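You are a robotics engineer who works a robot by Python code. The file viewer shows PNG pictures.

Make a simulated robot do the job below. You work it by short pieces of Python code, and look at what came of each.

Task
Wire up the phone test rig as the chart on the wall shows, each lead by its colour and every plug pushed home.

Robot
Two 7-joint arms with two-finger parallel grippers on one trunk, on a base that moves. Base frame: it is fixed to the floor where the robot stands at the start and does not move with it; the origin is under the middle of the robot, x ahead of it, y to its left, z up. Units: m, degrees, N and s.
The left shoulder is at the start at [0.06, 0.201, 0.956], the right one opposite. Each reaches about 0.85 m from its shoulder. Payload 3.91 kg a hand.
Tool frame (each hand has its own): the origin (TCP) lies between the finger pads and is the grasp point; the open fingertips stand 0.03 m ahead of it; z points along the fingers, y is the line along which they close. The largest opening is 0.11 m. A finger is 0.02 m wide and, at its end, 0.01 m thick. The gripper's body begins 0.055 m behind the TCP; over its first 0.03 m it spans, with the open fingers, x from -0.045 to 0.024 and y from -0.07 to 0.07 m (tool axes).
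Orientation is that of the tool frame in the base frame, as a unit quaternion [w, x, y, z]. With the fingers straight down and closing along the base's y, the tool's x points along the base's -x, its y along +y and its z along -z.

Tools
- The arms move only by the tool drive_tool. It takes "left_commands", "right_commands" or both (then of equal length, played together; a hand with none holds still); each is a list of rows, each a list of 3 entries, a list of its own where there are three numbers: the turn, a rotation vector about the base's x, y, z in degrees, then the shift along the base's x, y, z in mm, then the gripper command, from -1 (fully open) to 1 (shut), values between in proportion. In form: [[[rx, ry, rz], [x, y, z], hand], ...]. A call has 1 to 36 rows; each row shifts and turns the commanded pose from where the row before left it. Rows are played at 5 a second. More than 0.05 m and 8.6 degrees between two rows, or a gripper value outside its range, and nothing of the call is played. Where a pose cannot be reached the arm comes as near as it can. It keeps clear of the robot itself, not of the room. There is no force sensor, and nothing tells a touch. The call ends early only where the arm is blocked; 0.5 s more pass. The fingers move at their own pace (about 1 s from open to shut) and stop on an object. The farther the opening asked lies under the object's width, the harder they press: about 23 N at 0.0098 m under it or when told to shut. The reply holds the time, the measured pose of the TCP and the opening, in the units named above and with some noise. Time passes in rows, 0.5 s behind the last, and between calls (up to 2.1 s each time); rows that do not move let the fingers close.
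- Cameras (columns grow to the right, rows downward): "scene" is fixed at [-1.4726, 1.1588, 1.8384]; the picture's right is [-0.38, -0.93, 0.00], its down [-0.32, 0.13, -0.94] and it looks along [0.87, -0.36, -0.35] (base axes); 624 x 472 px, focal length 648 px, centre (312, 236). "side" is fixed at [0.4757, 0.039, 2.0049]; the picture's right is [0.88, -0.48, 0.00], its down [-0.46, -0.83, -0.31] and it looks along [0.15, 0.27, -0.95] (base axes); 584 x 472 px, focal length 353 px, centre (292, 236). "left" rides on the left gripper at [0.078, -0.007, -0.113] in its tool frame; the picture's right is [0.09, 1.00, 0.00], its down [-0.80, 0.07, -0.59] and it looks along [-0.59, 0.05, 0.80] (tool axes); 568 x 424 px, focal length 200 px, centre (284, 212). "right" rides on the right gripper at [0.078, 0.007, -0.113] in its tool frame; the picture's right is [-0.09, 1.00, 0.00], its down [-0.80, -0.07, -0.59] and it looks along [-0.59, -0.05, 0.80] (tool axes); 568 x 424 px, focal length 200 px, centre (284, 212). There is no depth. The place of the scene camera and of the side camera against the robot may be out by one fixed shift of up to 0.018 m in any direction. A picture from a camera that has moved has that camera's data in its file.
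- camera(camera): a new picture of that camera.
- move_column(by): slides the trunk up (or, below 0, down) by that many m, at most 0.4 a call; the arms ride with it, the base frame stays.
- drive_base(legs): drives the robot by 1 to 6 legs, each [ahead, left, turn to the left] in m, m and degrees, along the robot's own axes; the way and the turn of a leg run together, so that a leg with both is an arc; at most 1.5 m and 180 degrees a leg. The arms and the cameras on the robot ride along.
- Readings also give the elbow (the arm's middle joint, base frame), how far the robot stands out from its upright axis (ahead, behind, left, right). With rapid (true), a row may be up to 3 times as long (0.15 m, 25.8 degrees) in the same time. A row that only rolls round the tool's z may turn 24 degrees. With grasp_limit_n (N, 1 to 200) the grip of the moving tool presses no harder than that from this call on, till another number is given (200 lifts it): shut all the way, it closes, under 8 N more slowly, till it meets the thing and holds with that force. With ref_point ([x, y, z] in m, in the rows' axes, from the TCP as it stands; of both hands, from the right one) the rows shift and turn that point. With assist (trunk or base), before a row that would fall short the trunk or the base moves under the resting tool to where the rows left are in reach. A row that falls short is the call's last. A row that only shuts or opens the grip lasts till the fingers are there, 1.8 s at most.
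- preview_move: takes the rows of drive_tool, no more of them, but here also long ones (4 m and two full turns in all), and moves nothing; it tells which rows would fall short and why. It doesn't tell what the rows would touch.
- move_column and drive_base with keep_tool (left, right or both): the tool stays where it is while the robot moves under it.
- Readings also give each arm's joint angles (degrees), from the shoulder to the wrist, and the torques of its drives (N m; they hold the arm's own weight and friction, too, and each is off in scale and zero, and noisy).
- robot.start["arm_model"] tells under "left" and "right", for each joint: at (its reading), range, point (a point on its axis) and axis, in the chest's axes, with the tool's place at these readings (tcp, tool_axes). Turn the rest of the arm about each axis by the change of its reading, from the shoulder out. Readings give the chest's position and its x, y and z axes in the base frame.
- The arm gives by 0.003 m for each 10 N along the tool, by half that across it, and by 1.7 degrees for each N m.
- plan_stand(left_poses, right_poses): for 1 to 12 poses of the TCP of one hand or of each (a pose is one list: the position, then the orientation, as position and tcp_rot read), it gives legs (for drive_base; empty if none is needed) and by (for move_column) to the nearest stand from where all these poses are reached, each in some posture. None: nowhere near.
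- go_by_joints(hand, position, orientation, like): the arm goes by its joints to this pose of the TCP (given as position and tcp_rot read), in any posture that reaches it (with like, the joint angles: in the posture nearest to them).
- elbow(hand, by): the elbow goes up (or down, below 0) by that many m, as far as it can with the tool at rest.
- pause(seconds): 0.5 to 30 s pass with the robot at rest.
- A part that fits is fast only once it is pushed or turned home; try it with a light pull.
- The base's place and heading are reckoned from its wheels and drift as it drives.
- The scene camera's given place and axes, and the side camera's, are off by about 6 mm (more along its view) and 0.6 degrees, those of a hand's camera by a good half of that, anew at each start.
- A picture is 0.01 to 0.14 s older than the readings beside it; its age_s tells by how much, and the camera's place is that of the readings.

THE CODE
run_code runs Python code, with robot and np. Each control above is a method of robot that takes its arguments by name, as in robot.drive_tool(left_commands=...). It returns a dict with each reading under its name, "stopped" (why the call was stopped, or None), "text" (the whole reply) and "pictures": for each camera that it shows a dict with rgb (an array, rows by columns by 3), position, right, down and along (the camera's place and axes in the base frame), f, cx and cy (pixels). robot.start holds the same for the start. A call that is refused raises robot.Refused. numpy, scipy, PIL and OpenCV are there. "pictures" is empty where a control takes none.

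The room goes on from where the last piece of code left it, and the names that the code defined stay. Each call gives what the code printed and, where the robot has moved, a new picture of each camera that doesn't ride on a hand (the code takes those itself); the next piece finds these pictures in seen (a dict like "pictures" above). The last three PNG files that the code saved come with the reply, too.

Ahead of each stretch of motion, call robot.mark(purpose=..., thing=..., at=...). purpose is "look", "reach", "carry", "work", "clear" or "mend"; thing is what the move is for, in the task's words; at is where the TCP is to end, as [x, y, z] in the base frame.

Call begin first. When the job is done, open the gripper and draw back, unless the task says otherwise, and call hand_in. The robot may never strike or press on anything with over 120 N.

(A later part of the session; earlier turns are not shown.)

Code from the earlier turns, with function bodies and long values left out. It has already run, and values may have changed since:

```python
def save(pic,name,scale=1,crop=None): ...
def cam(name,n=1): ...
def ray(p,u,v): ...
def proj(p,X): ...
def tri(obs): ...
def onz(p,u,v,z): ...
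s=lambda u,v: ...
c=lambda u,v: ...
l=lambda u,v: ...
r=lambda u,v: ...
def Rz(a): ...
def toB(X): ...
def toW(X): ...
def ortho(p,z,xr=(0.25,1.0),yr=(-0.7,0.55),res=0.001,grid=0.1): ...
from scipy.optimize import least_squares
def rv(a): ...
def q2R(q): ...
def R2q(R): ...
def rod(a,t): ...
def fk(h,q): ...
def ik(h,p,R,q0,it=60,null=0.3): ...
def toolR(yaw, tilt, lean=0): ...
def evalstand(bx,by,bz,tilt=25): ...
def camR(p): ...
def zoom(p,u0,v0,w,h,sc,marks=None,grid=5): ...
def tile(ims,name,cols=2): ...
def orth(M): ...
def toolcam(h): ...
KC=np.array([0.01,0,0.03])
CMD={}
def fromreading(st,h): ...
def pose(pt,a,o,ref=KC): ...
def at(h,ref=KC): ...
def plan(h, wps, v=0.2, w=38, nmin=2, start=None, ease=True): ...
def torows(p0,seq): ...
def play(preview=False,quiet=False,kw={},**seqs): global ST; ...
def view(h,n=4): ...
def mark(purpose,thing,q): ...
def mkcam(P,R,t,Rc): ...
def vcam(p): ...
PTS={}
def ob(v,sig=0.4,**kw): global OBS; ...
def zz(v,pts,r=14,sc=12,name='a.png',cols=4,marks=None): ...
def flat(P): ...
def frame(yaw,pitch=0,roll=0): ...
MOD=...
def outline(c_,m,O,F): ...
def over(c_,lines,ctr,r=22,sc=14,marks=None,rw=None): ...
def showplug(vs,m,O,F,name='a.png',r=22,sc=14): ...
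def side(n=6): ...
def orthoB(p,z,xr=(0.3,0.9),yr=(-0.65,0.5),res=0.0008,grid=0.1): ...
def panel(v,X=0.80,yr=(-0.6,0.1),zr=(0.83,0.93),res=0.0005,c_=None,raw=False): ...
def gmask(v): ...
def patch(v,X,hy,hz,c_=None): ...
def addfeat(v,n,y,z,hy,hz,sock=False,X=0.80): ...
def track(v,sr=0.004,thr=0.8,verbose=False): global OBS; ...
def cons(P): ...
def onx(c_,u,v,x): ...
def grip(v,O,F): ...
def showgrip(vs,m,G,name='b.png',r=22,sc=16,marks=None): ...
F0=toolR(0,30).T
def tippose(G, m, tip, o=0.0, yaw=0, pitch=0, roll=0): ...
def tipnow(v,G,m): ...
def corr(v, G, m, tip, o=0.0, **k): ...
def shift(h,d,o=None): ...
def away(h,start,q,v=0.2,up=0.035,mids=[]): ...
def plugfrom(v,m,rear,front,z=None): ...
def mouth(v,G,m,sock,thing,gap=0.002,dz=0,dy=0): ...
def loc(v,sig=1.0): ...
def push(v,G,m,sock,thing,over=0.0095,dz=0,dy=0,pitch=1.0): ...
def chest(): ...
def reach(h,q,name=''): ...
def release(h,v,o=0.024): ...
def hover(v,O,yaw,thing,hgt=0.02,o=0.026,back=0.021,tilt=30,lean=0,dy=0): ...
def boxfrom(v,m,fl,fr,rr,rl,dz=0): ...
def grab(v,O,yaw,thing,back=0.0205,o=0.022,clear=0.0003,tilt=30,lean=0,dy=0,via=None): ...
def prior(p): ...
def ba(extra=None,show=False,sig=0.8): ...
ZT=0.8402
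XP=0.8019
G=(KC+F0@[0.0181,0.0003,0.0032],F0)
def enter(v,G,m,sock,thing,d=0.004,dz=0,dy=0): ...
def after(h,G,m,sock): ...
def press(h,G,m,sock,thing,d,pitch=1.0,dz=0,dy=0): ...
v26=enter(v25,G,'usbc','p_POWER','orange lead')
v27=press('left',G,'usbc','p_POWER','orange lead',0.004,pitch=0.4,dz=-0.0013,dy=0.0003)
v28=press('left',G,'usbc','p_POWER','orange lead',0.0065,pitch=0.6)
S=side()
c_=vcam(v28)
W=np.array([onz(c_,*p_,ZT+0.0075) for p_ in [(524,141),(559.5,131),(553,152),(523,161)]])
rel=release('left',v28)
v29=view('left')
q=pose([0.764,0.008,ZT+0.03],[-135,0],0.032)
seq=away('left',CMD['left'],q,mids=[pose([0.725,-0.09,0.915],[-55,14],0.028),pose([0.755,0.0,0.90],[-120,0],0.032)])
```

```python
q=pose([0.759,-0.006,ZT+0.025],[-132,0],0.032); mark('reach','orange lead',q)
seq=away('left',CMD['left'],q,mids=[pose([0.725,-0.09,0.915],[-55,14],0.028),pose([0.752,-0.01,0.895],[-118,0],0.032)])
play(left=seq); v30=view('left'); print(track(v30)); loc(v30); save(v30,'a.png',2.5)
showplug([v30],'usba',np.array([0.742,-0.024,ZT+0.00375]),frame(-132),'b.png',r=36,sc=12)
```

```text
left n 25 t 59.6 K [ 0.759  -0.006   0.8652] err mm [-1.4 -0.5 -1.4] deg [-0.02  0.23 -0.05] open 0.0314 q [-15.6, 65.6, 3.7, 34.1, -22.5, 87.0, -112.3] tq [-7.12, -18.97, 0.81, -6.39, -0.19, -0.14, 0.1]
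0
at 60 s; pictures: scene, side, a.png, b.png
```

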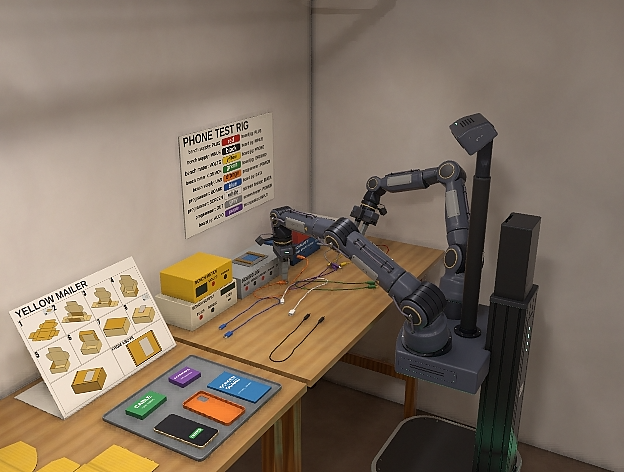

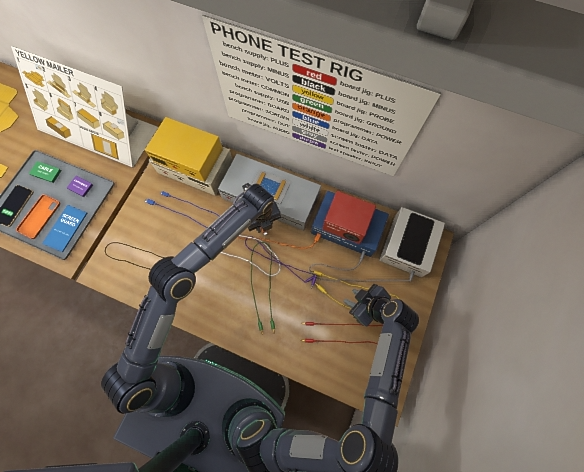

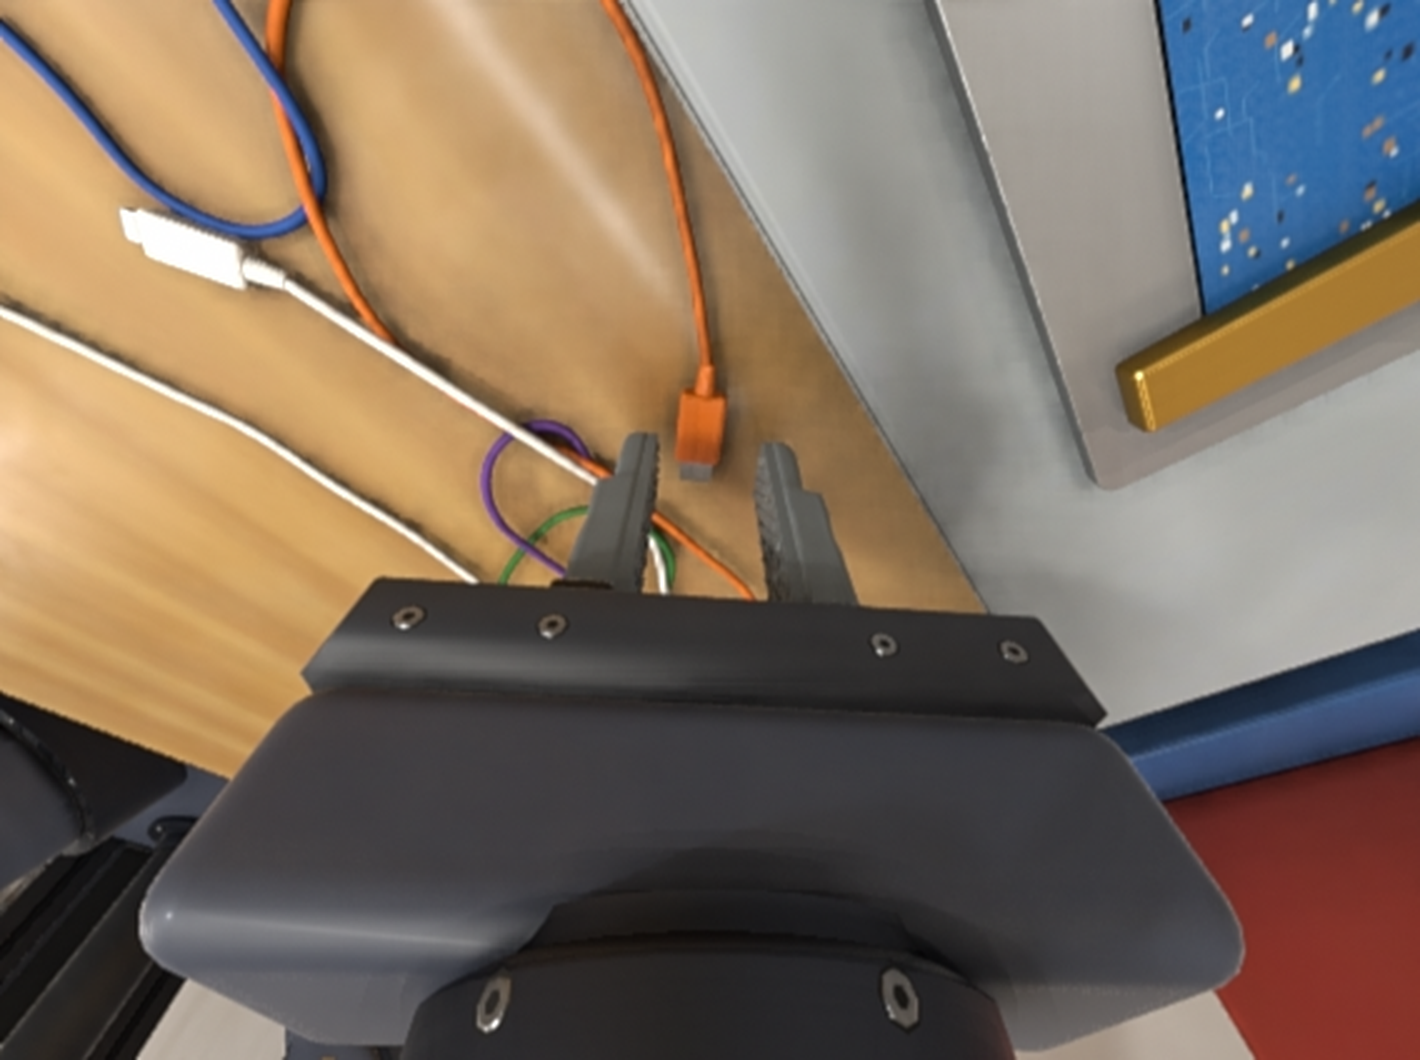

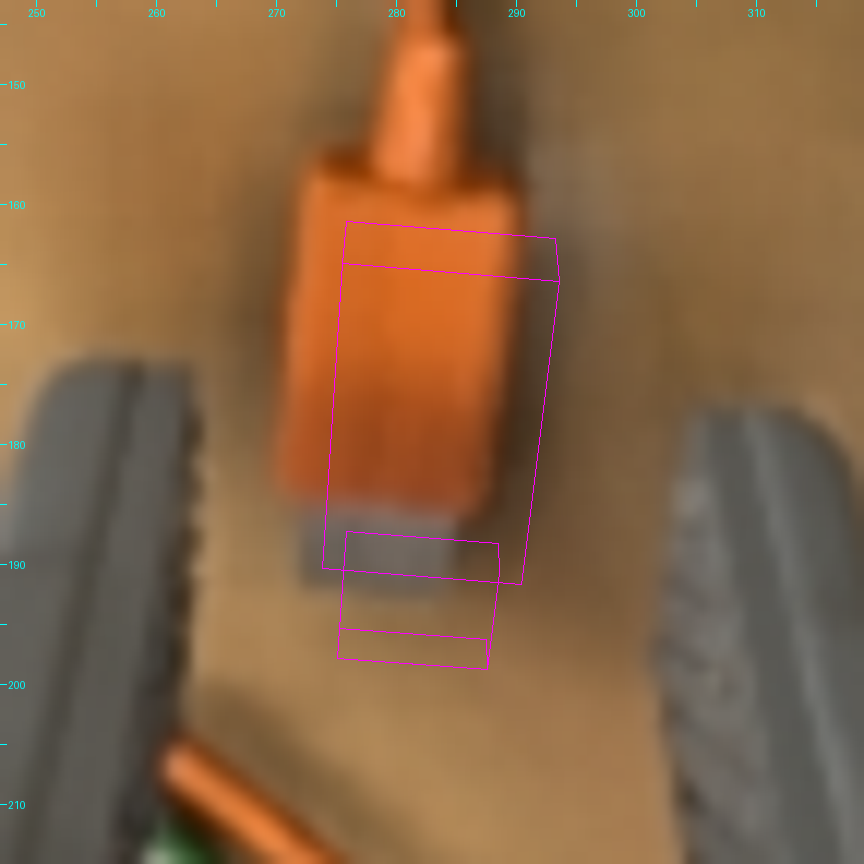

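```python
O,F,yaw=boxfrom(v30,'usba',(270,184.3),(287.2,185.6),(290.3,159),(272.3,157.6))
v31=grab(v30,O,yaw,'orange lead',back=0.022,o=0.026,clear=0.001,tilt=0)
K0=at('left'); a0=CMD['left']['a']; ctr=K0+frame(a0[0])[:,0]*0.0095
yw=-45; c1=ctr+[0.002,0.022,0]; K1=c1-frame(yw)[:,0]*0.0095
q1=pose(K1,[yw,0],0); mark('carry','orange lead',q1)
seq=plan('left',[pose((K0+K1)/2+[0.002,0.004,0.005],[(a0[0]+yw)/2,0],0),q1])+[dict(q1,o=0.023)]
q2=pose(K1+frame(yw)[:,0]*0.0012+[0,0,-0.0003],[yw,30],0.023)
seq+=plan('left',[pose(K1+[0,0,0.002],[yw,14],0.023),q2],start=seq[-1])
play(preview=True,left=seq);play(left=seq); v32=view('left'); print(track(v32)); loc(v32); print(v32['pose'][0]+v32['pose'][1]@KC)
G=(KC+F0@[0.0205,0.0003,0.0032],F0); showgrip([v32],'usba',G,r=30,sc=14); save(v32,'a.png',2.5)
```

```text
L 0.0252 w 0.0156 0.015 yaw -132.9 [ 0.7433 -0.0169  0.8439]
left n 4 t 61.2 K [ 0.7589 -0.0013  0.8419] err mm [-2.  -0.7 -1.1] deg [-0.02  0.23  0.06] open 0.0149 q [-14.4, 65.7, 3.7, 37.7, -22.8, 83.3, -112.8] tq [-7.49, -19.66, 1.15, -6.05, -0.19, -0.12, 0.1]
K [ 0.7571 -0.001   0.8409]
19 every row is in reach
left n 19 t 65.7 K [0.7486 0.0196 0.8416] err mm [-1.1 -0.7  1.8] deg [-0.06  0.1  -0.08] open 0.0275 q [-5.1, 45.7, 2.0, 74.5, -2.5, 39.1, -41.1] tq [-5.51, -15.96, 2.29, -5.73, 0.08, -0.23, 0.04]
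1
[0.7465 0.0195 0.8418]
at 66 s; pictures: scene, side, b.png, a.png
```

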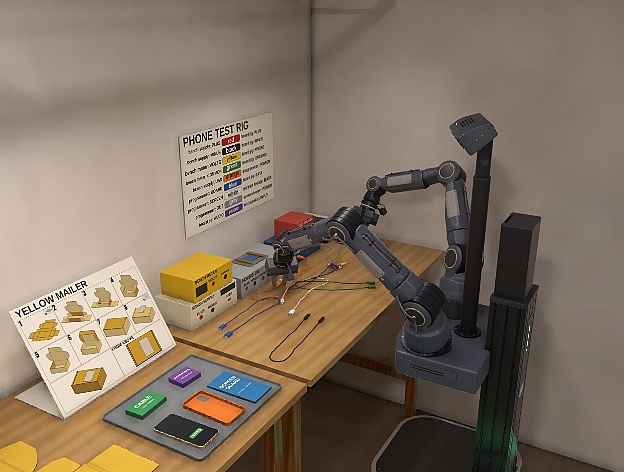

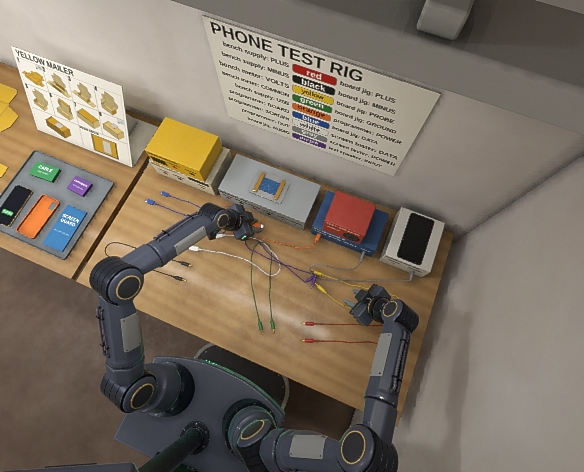

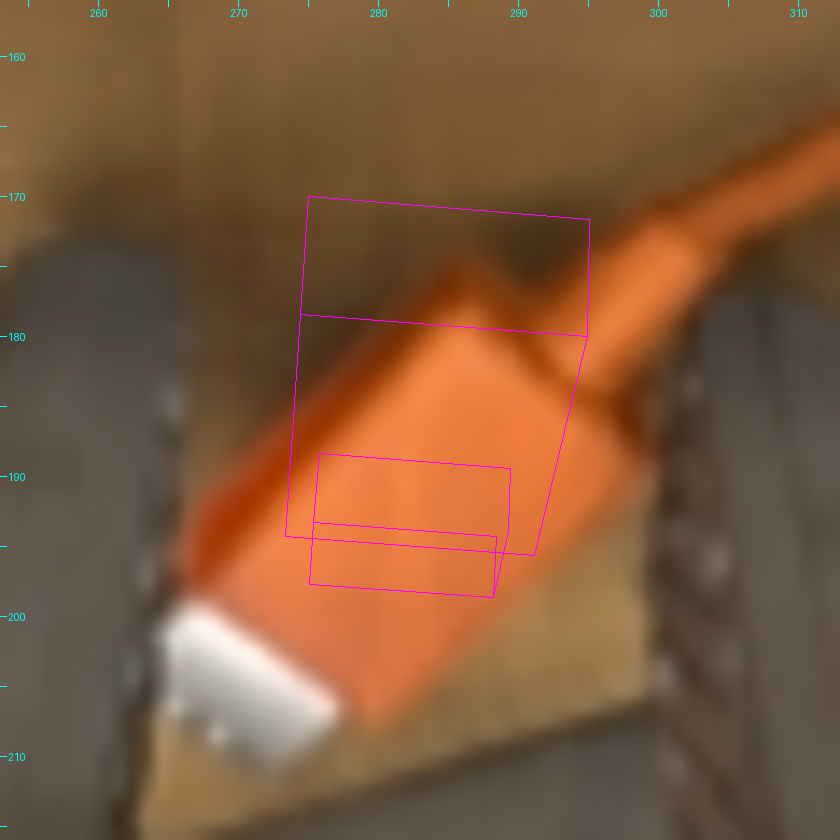

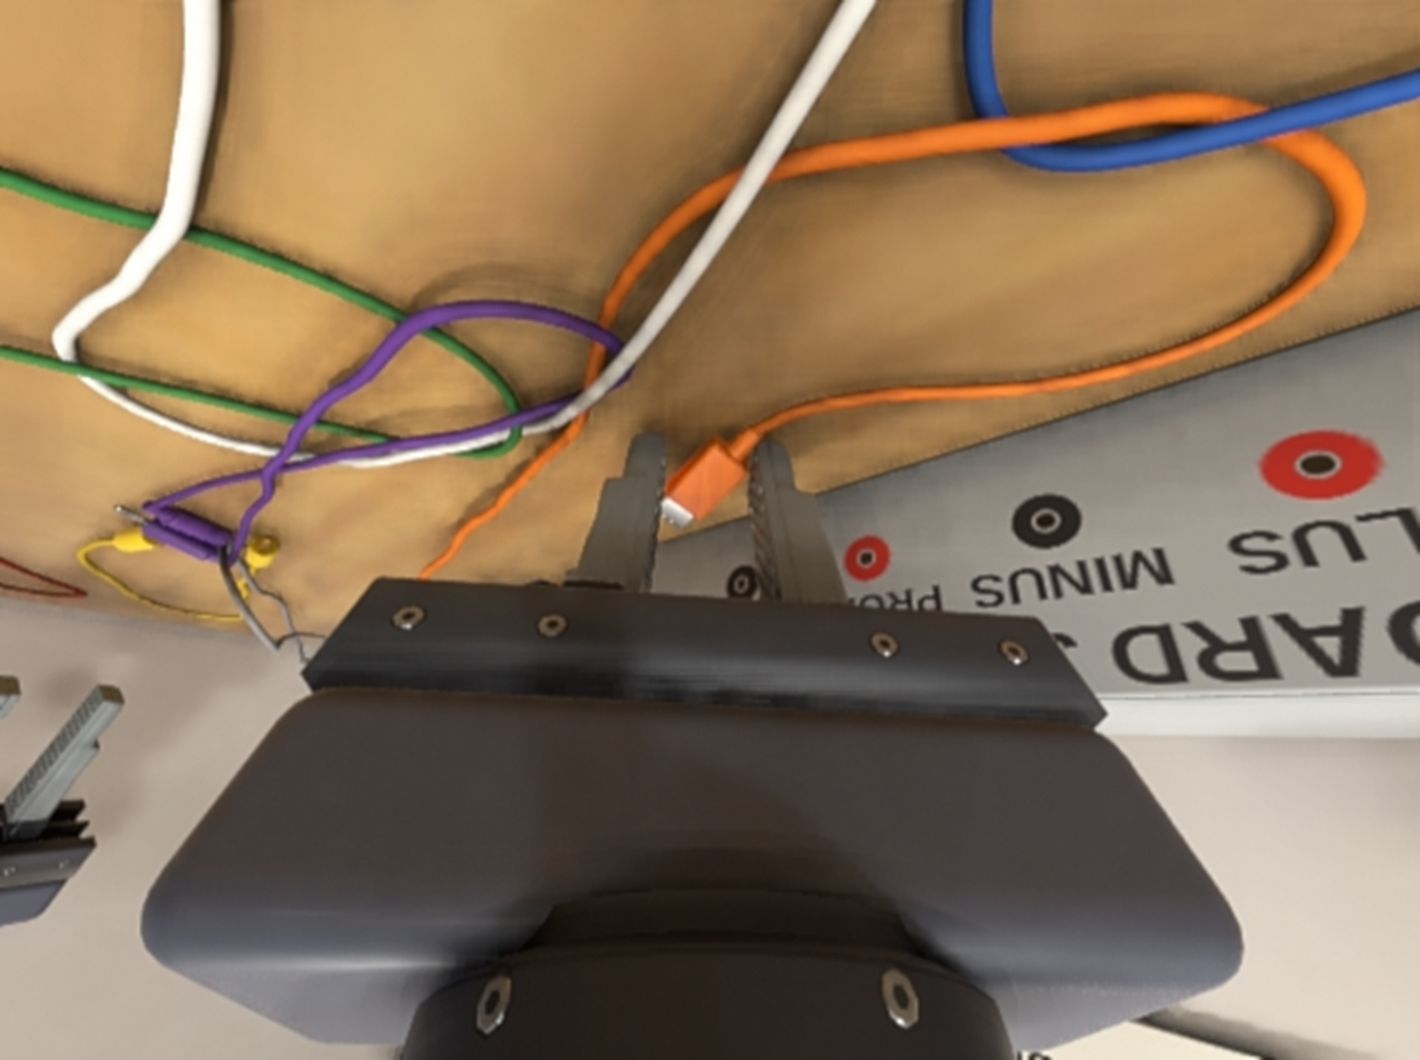

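```python
c_=vcam(v32); P,R=v32['pose']
obj=np.array([[0,-0.0073,0.0036],[0,0.0073,0.0036],[-0.0247,0.0073,0.0036],[-0.0247,-0.0073,0.0036],[-0.0247,-0.0073,-0.0033],[0,-0.0073,-0.0033],[0.0085,0.0055,0.002]])
img=np.array([(266.5,198.5),(279.8,208.3),(299.3,189),(286.3,178),(286,174),(267,193),(272.5,211.3)])
f=lambda x:(proj(c_,x[:3]+obj@frame(*x[3:]).T)-img).ravel()
for p0 in [0,25]:
    sol=least_squares(f,np.r_[P+R@KC+[0.01,-0.02,0.01],-75,p0,0],x_scale=[1e-3]*3+[1]*3); print(sol.x,np.abs(sol.fun).max())
showplug([v32],'usba',sol.x[:3],frame(*sol.x[3:]),'b.png',r=30,sc=12)
orthoB(c_,ZT+0.003,xr=(0.6,0.82),yr=(-0.15,0.18),res=0.00025,grid=0.02).save('a.png')
```

```text
[  0.7568  -0.0006   0.8543 -83.8364  22.2143  19.1576] 0.7115110367031434
[  0.7568  -0.0006   0.8543 -83.8364  22.2143  19.1576] 0.7115107479395135
at 66 s; pictures: b.png, a.png
```

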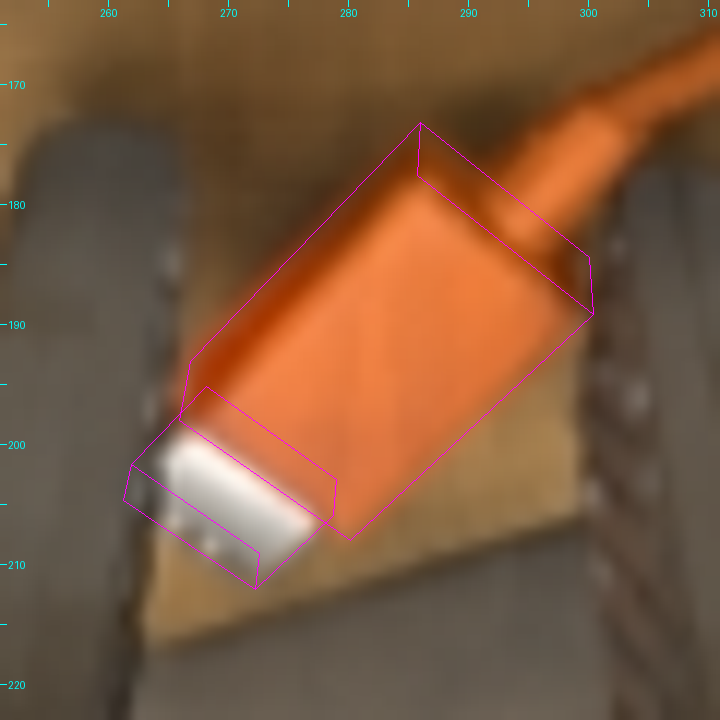

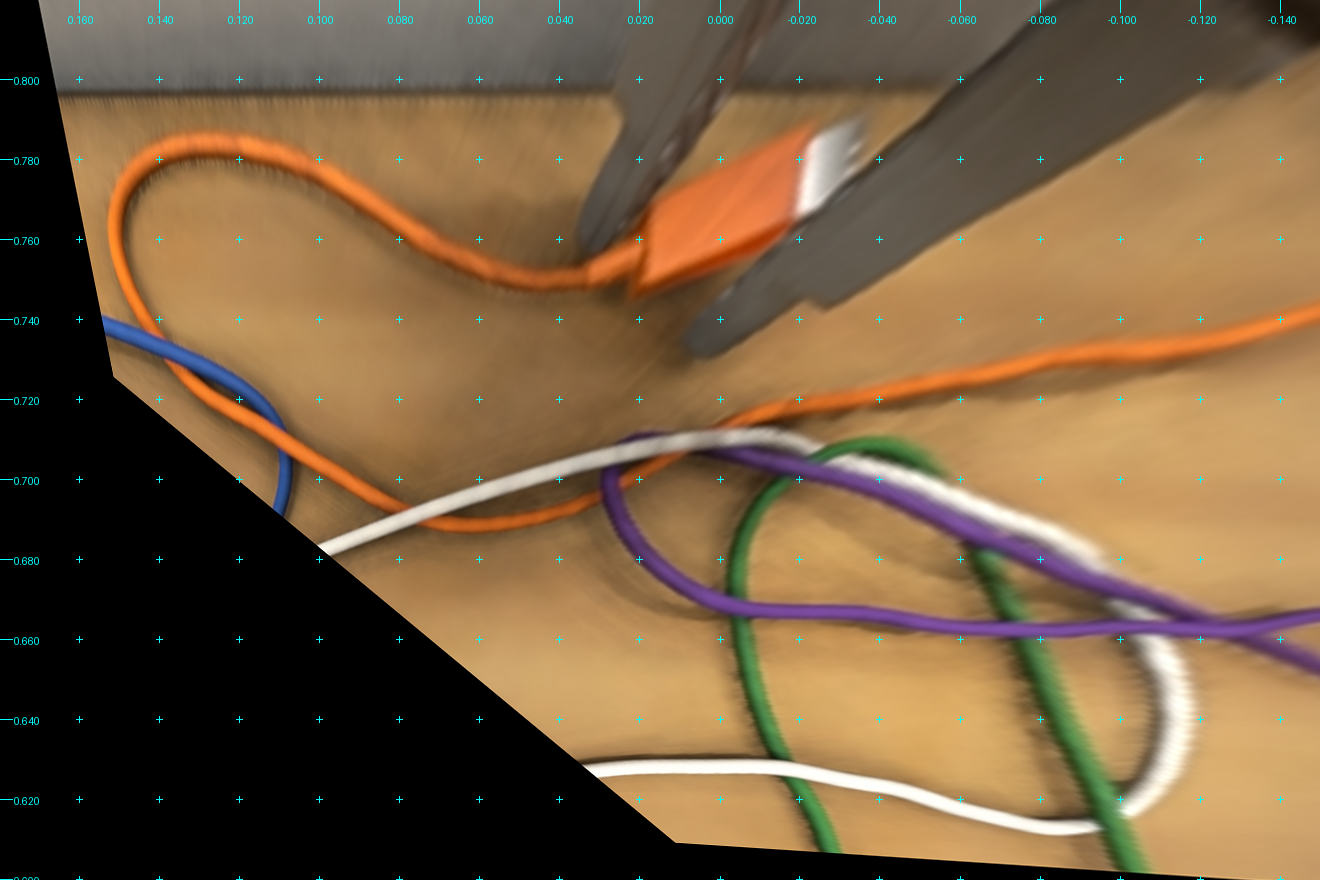

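```python
K0=at('left'); q1=pose(K0+[-0.021,0.029,0.0005],[-50,30],0.021); mark('mend','orange lead',q1)
seq=plan('left',[q1],v=0.06)+[dict(q1,o=0.034)]
K1=K0+[-0.021,0.029,0]; q2=pose([0.737,0.047,ZT+0.022],[-84,30],0.028)
seq+=plan('left',[pose(K1+[-0.003,0.005,0.018],[-54,30],0.034),q2],v=0.08,start=seq[-1])
play(left=seq); v33=view('left'); print(track(v33)); loc(v33); print(v33['pose'][0]+v33['pose'][1]@KC); save(v33,'a.png',2.5); zoom(v33,245,130,80,70,12).save('b.png')
```

```text
left n 12 t 70.0 K [0.737  0.047  0.8622] err mm [-1.9 -0.6 -0.9] deg [0.03 0.12 0.03] open 0.0283 q [6.7, 52.3, 16.5, 55.9, -3.6, 69.4, -80.3] tq [-6.85, -17.63, 3.01, -6.23, 0.36, -0.17, 0.13]
5
[0.7352 0.0478 0.8613]
at 70 s; pictures: scene, side, a.png, b.png
```

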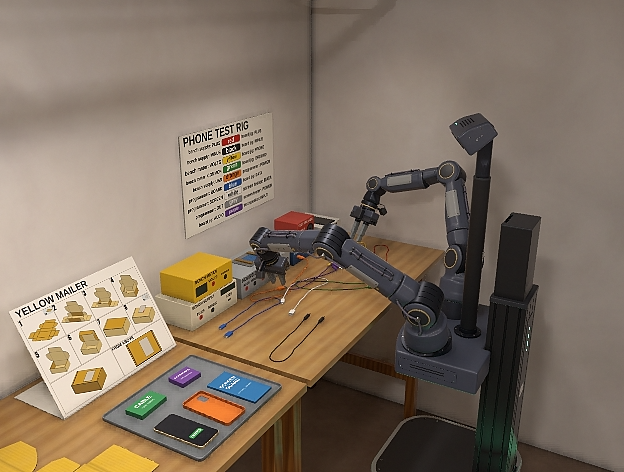

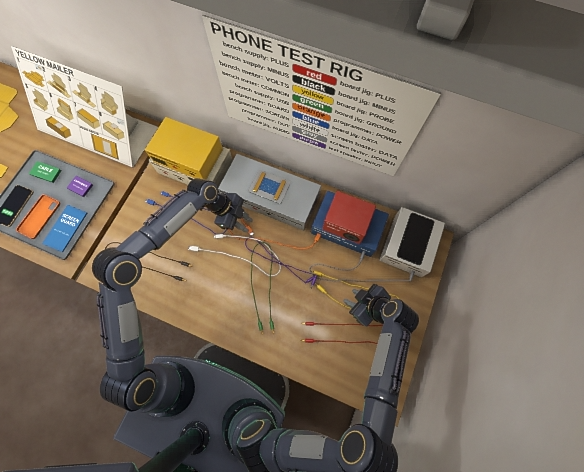

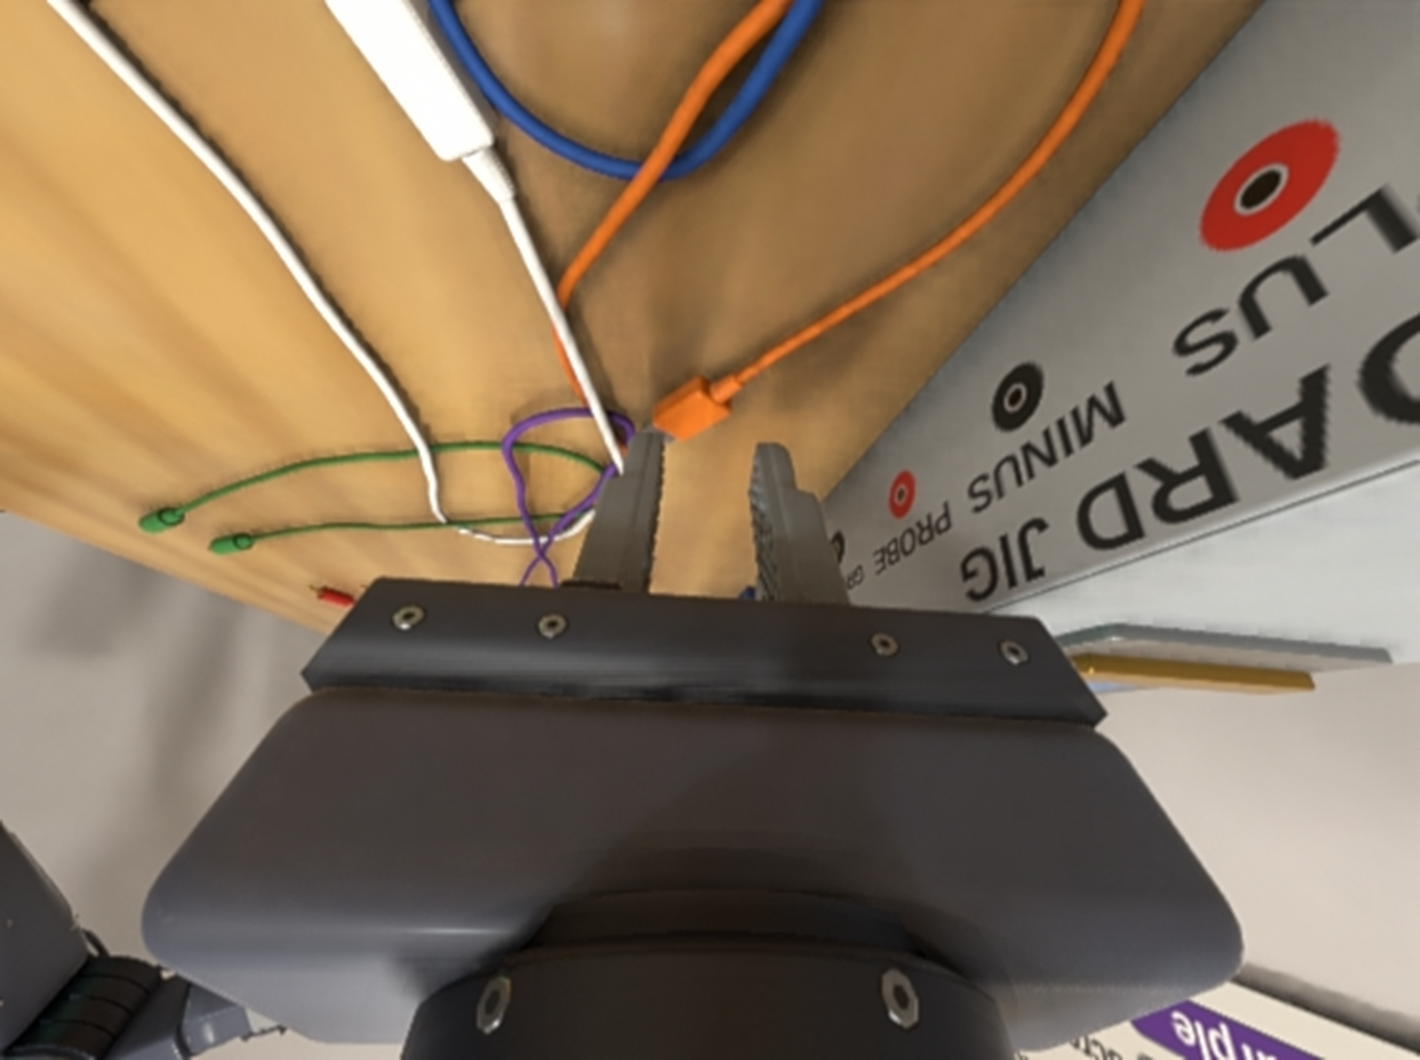

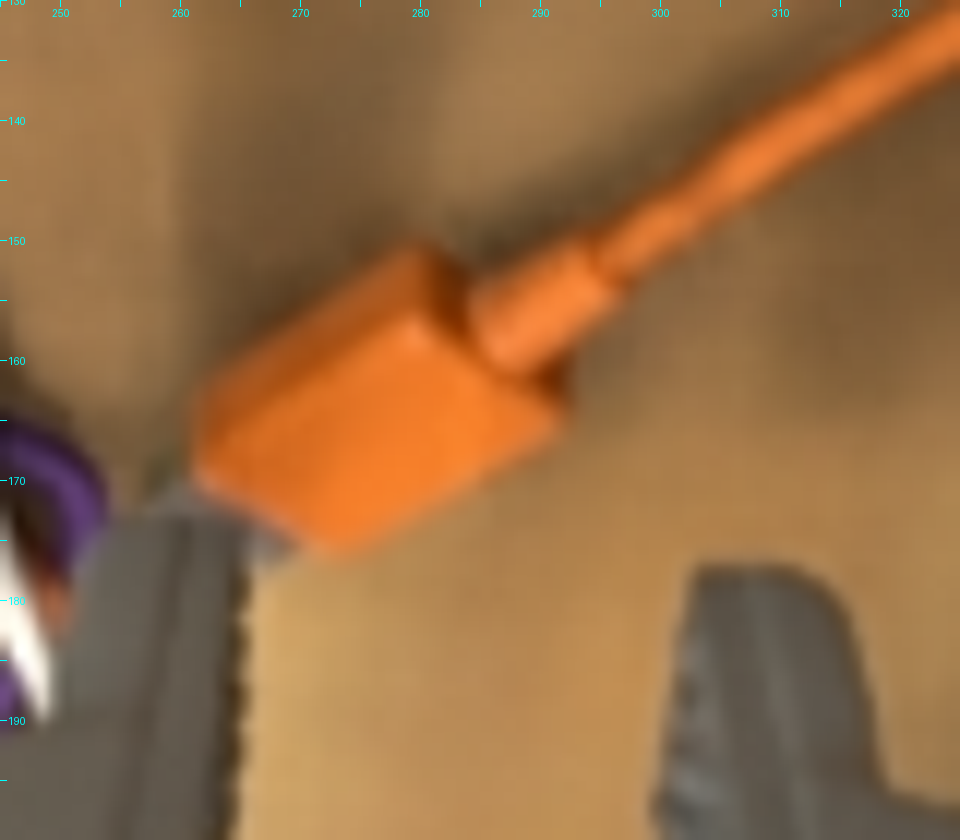

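```python
O,F,yaw=boxfrom(v33,'usba',(260.8,169.8),(273.3,177),(292.7,165.3),(279.7,156.8))
showplug([v33],'usba',O,F,'b.png',r=30,sc=12)
c_=toolcam('left')
for uv in [(150,231),(415,247.5)]:
    o_,d_=ray(c_,*uv); print('rail corner',o_+d_*(0.024-o_[0])/d_[0])
for yw,tl,ln in [(yaw,25,0),(yaw+6,25,0),(yaw+6,25,4),(yaw+6,25,-4)]:
    K=O-0.0205*frame(yw)[:,0];K[2]=ZT+0.0005; q=pose(K,[yw,tl,ln],0); R=toolR(*q['a'])
    print(round(yw),tl,ln,[(q['p']+R@p_).round(4) for p_ in ([0.024,0.055,-0.055],[0.026,0.064,-0.072],[0.095,0.012,-0.1])])
panel(v33,X=XP,yr=(-0.05,0.2)).save('a.png')
```

```text
L 0.0251 w 0.0149 0.0149 yaw -122.1 [0.7232 0.0261 0.8439]
rail corner [ 0.024  -0.0532 -0.0558]
rail corner [ 0.024   0.0523 -0.0559]
-122 25 0 [array([0.8065, 0.0554, 0.9118]), array([0.8189, 0.0583, 0.9264]), array([0.8144, 0.1489, 0.9226])]
-116 25 0 [array([0.803 , 0.064 , 0.9118]), array([0.8151, 0.0681, 0.9264]), array([0.8011, 0.1578, 0.9226])]
-116 25 4 [array([0.7984, 0.0662, 0.9155]), array([0.8095, 0.0708, 0.9306]), array([0.7959, 0.1603, 0.9232])]
-116 25 -4 [array([0.8073, 0.0619, 0.9078]), array([0.8203, 0.0655, 0.9217]), array([0.8062, 0.1553, 0.9216])]
at 70 s; pictures: b.png, a.png
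```

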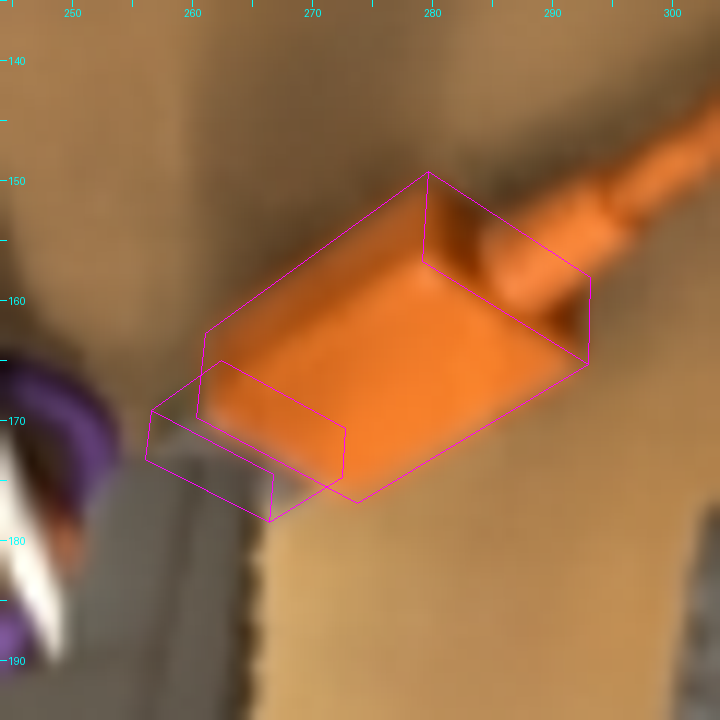

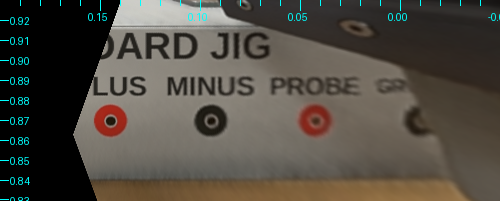

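```python
addfeat(v33,'j_PLUS',0.145,0.870,0.0105,0.0105,True,XP);addfeat(v33,'j_lus',0.138,0.887,0.010,0.007,X=XP);addfeat(v33,'j_mi',0.106,0.887,0.011,0.007,X=XP);addfeat(v33,'j_ard',0.118,0.907,0.014,0.008,X=XP)
track(v32); v32['touch']=True; ba(cons)
ctr=O-0.016*F[:,0]; yw=yaw+6
v34=grab(v33,ctr+0.016*frame(yw)[:,0],yw,'orange lead',back=0.0212,o=0.025,clear=0.0015,tilt=25,lean=4)
F25=toolR(0,25).T
G=(KC+F25@[0.0212,0.0003,0.0027],F25); showgrip([v34],'usba',G,r=30,sc=14)
```

```text
px rms 0.09 finger 0.53 view rms [0.42 0.69 0.44 0.03 0.01 0.04] hand-eye [ 2.   -0.49 -0.47 -0.35 -0.06 -0.17 -1.33 -0.32  0.72  0.28  0.34  0.01]
left n 10 t 72.9 K [0.7352 0.0439 0.8426] err mm [ 0.4 -0.4  2.4] deg [ 0.04 -0.81  0.16] open 0.015 q [4.0, 61.1, 19.2, 42.4, -11.9, 84.5, -107.8] tq [-5.64, -16.0, 1.35, -3.77, -0.15, 0.14, 0.25]
K [0.7361 0.0439 0.8448]
at 73 s; pictures: scene, side, b.png
```

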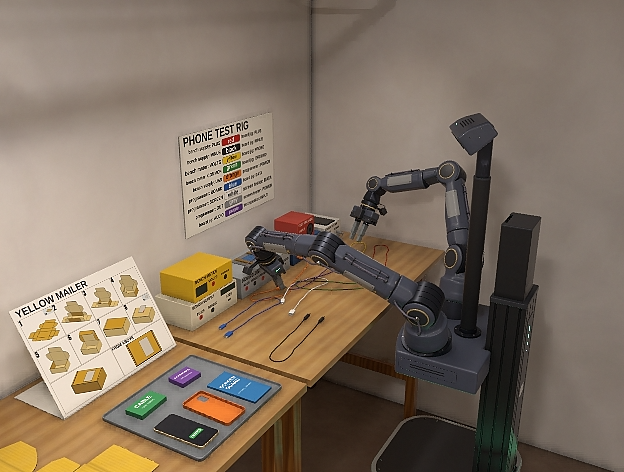

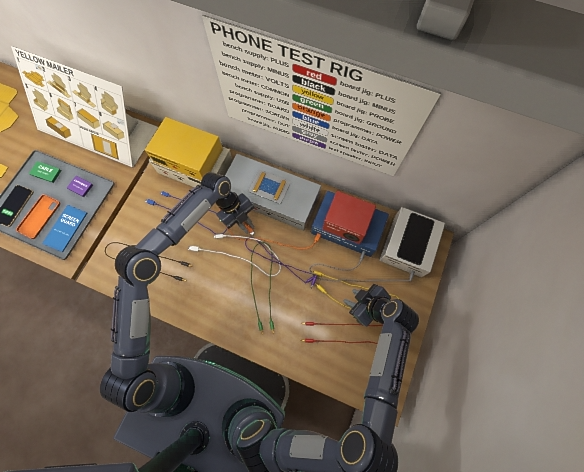

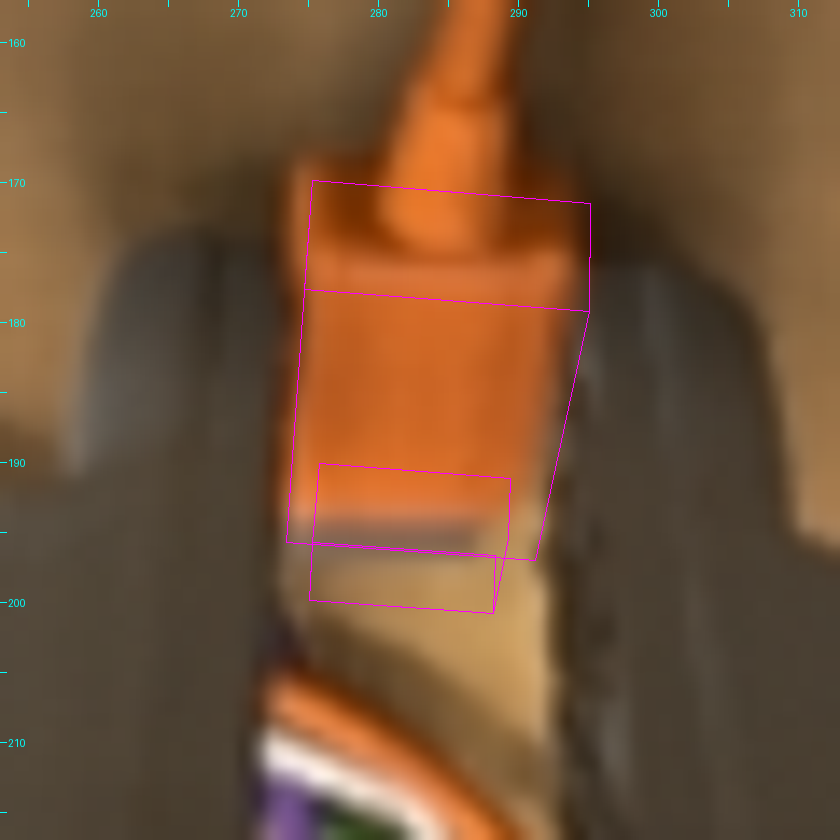

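```python
off=np.array([-0.0015,0.0,-0.0008])
K0=at('left'); q1=pose(np.array([0.7205,0.078,ZT+0.0043])-off,[-100,25,0],0); mark('mend','orange lead',q1)
seq=plan('left',[pose(K0+[-0.008,0.012,0.0065],[-110,25,3],0),q1],v=0.06)+[dict(q1,o=0.0187)]
q2=pose(np.array([0.7205,0.078,ZT+0.0002])-off,[-100,25,0],0.0187)
seq+=[q2,dict(q2,o=0)]
play(left=seq); v35=view('left'); v35['touch']=True; print(track(v35)); loc(v35); print(v35['pose'][0]+v35['pose'][1]@KC)
G=(KC+F25@[0.0212,0.0003,0.0033],F25); showgrip([v35],'usba',G,r=30,sc=14); save(v35,'a.png',2)
```

```text
left n 8 t 74.8 K [0.722  0.078  0.8412] err mm [ 0.1 -0.6  1.8] deg [-0.03 -0.23  0.07] open 0.0151 q [7.7, 55.0, 16.7, 51.9, -9.0, 78.3, -94.8] tq [-5.43, -16.44, 1.88, -4.98, -0.14, -0.05, 0.07]
6
[0.7216 0.0782 0.8422]
at 75 s; pictures: scene, side, b.png, a.png
```

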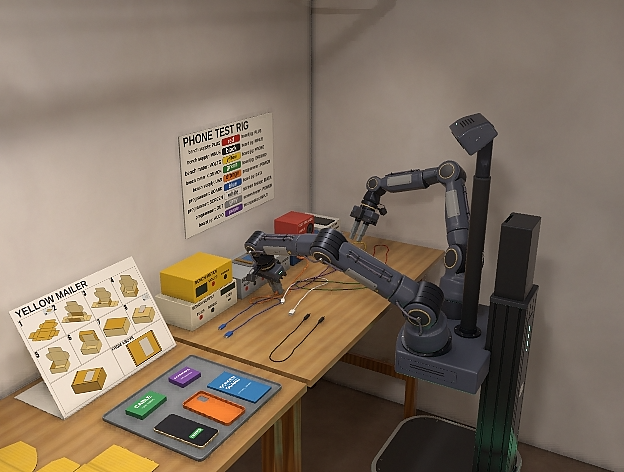

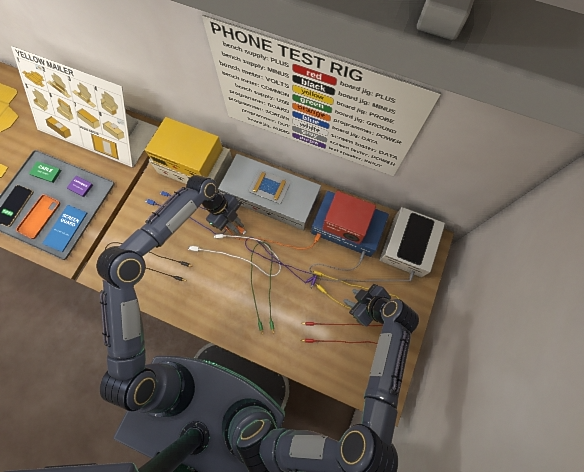

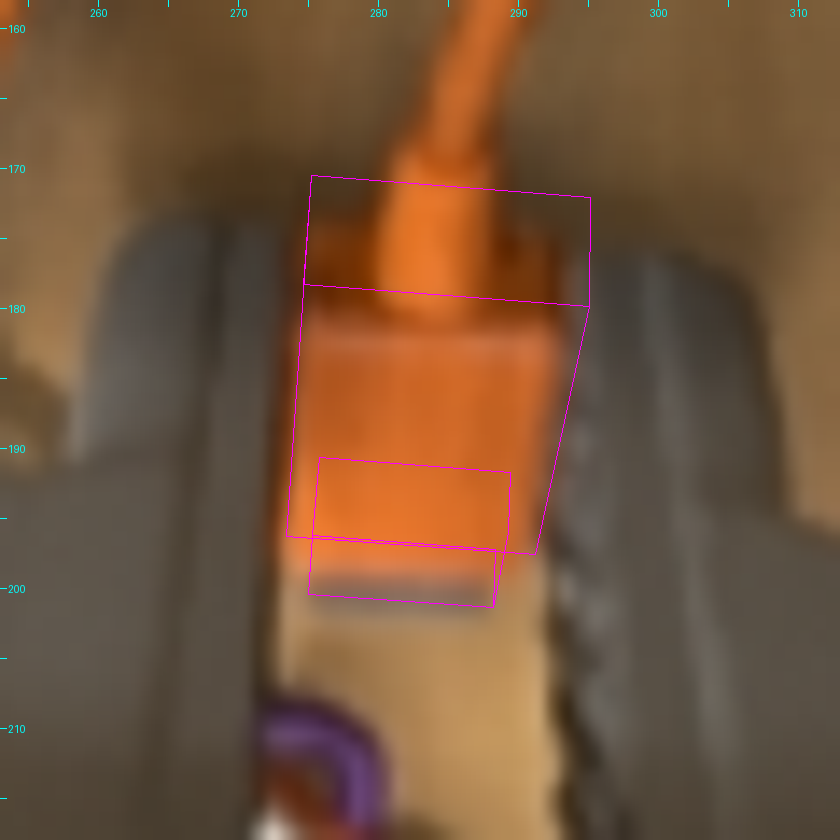

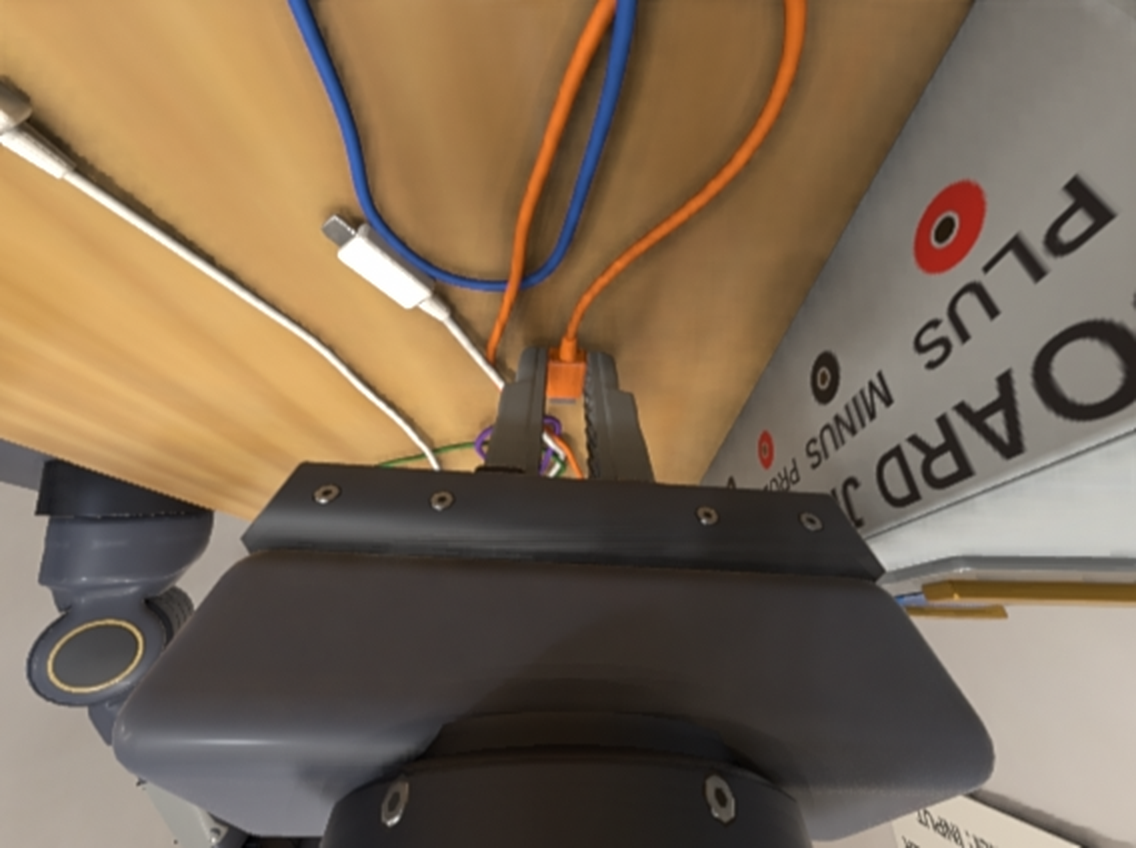

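```python
def fitgrip(v,m,pts,Fn,back=0.021,hgt=0.003,sh=0.0006,sp=2.0):
    # top face corners (front-left, front-right, rear-right, rear-left in the picture), optional tip top corners
    M=MOD[m];w=M['w']-0.0003;r_=M['r']-0.0001;L=M['L']-0.0003;tp=M['parts'][1]
    obj=np.array([[0,-w,r_],[0,w,r_],[-L,w,r_],[-L,-w,r_],[tp[1]-0.0005,-tp[2]+0.0004,tp[3]-0.0004],[tp[1]-0.0005,tp[2]-0.0004,tp[3]-0.0004]])[:len(pts)]
    c_=toolcam(v['h'])
    def mk(x):
        Fm=Fn@frame(*x[3:]); return KC+Fn@(x[:3]/1000-[x[0]/1000,0,0])+Fm[:,0]*x[0]/1000,Fm
    def f(x):
        O,Fm=mk(x); return np.r_[(proj(c_,O+obj@Fm.T)-pts).ravel()/0.3,(x[2]-hgt*1000)/(sh*1000),x[3]/2,x[4]/sp]
    sol=least_squares(f,[back*1000,0,hgt*1000,0,0,0]); print('back,side,height,yaw,pitch,roll',sol.x.round(2),'res',(np.abs(sol.fun[:-3]).max()*0.3).round(2)); return mk(sol.x)
G=fitgrip(v35,'usba',[(273.3,198.7),(290.3,199.2),(293.2,181.6),(274.4,181.2)],F25,hgt=0.0022)
K0=at('left')
q=pose([0.725,0.235,0.885],[0,25],0); mark('carry','orange lead',q)
seq=plan('left',[pose(K0+[-0.002,0.008,0.028],[-88,25],0),pose([0.715,0.17,0.885],[-35,25],0),q],v=0.12); play(left=seq)
v36=view('left'); print(track(v36)); loc(v36); showgrip([v35,v36],'usba',G,r=24,sc=14); save(v36,'a.png',2.5); panel(v36,X=XP,yr=(-0.1,0.5),zr=(0.83,1.03)).save('c.png')
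```

```text
back,side,height,yaw,pitch,roll [25.47 -0.39  2.22  0.66  1.25 -3.09] res 0.14
left n 15 t 78.2 K [0.725 0.235 0.885] err mm [-2.5 -0.8 -0.6] deg [-0.04 -0.06 -0.02] open 0.0151 q [-3.8, 33.7, -16.7, 78.0, -8.0, 41.3, -7.9] tq [-5.59, -14.32, 0.88, -6.69, -0.22, -0.6, 0.06]
12
at 78 s; pictures: scene, side, b.png, a.png, c.png
```

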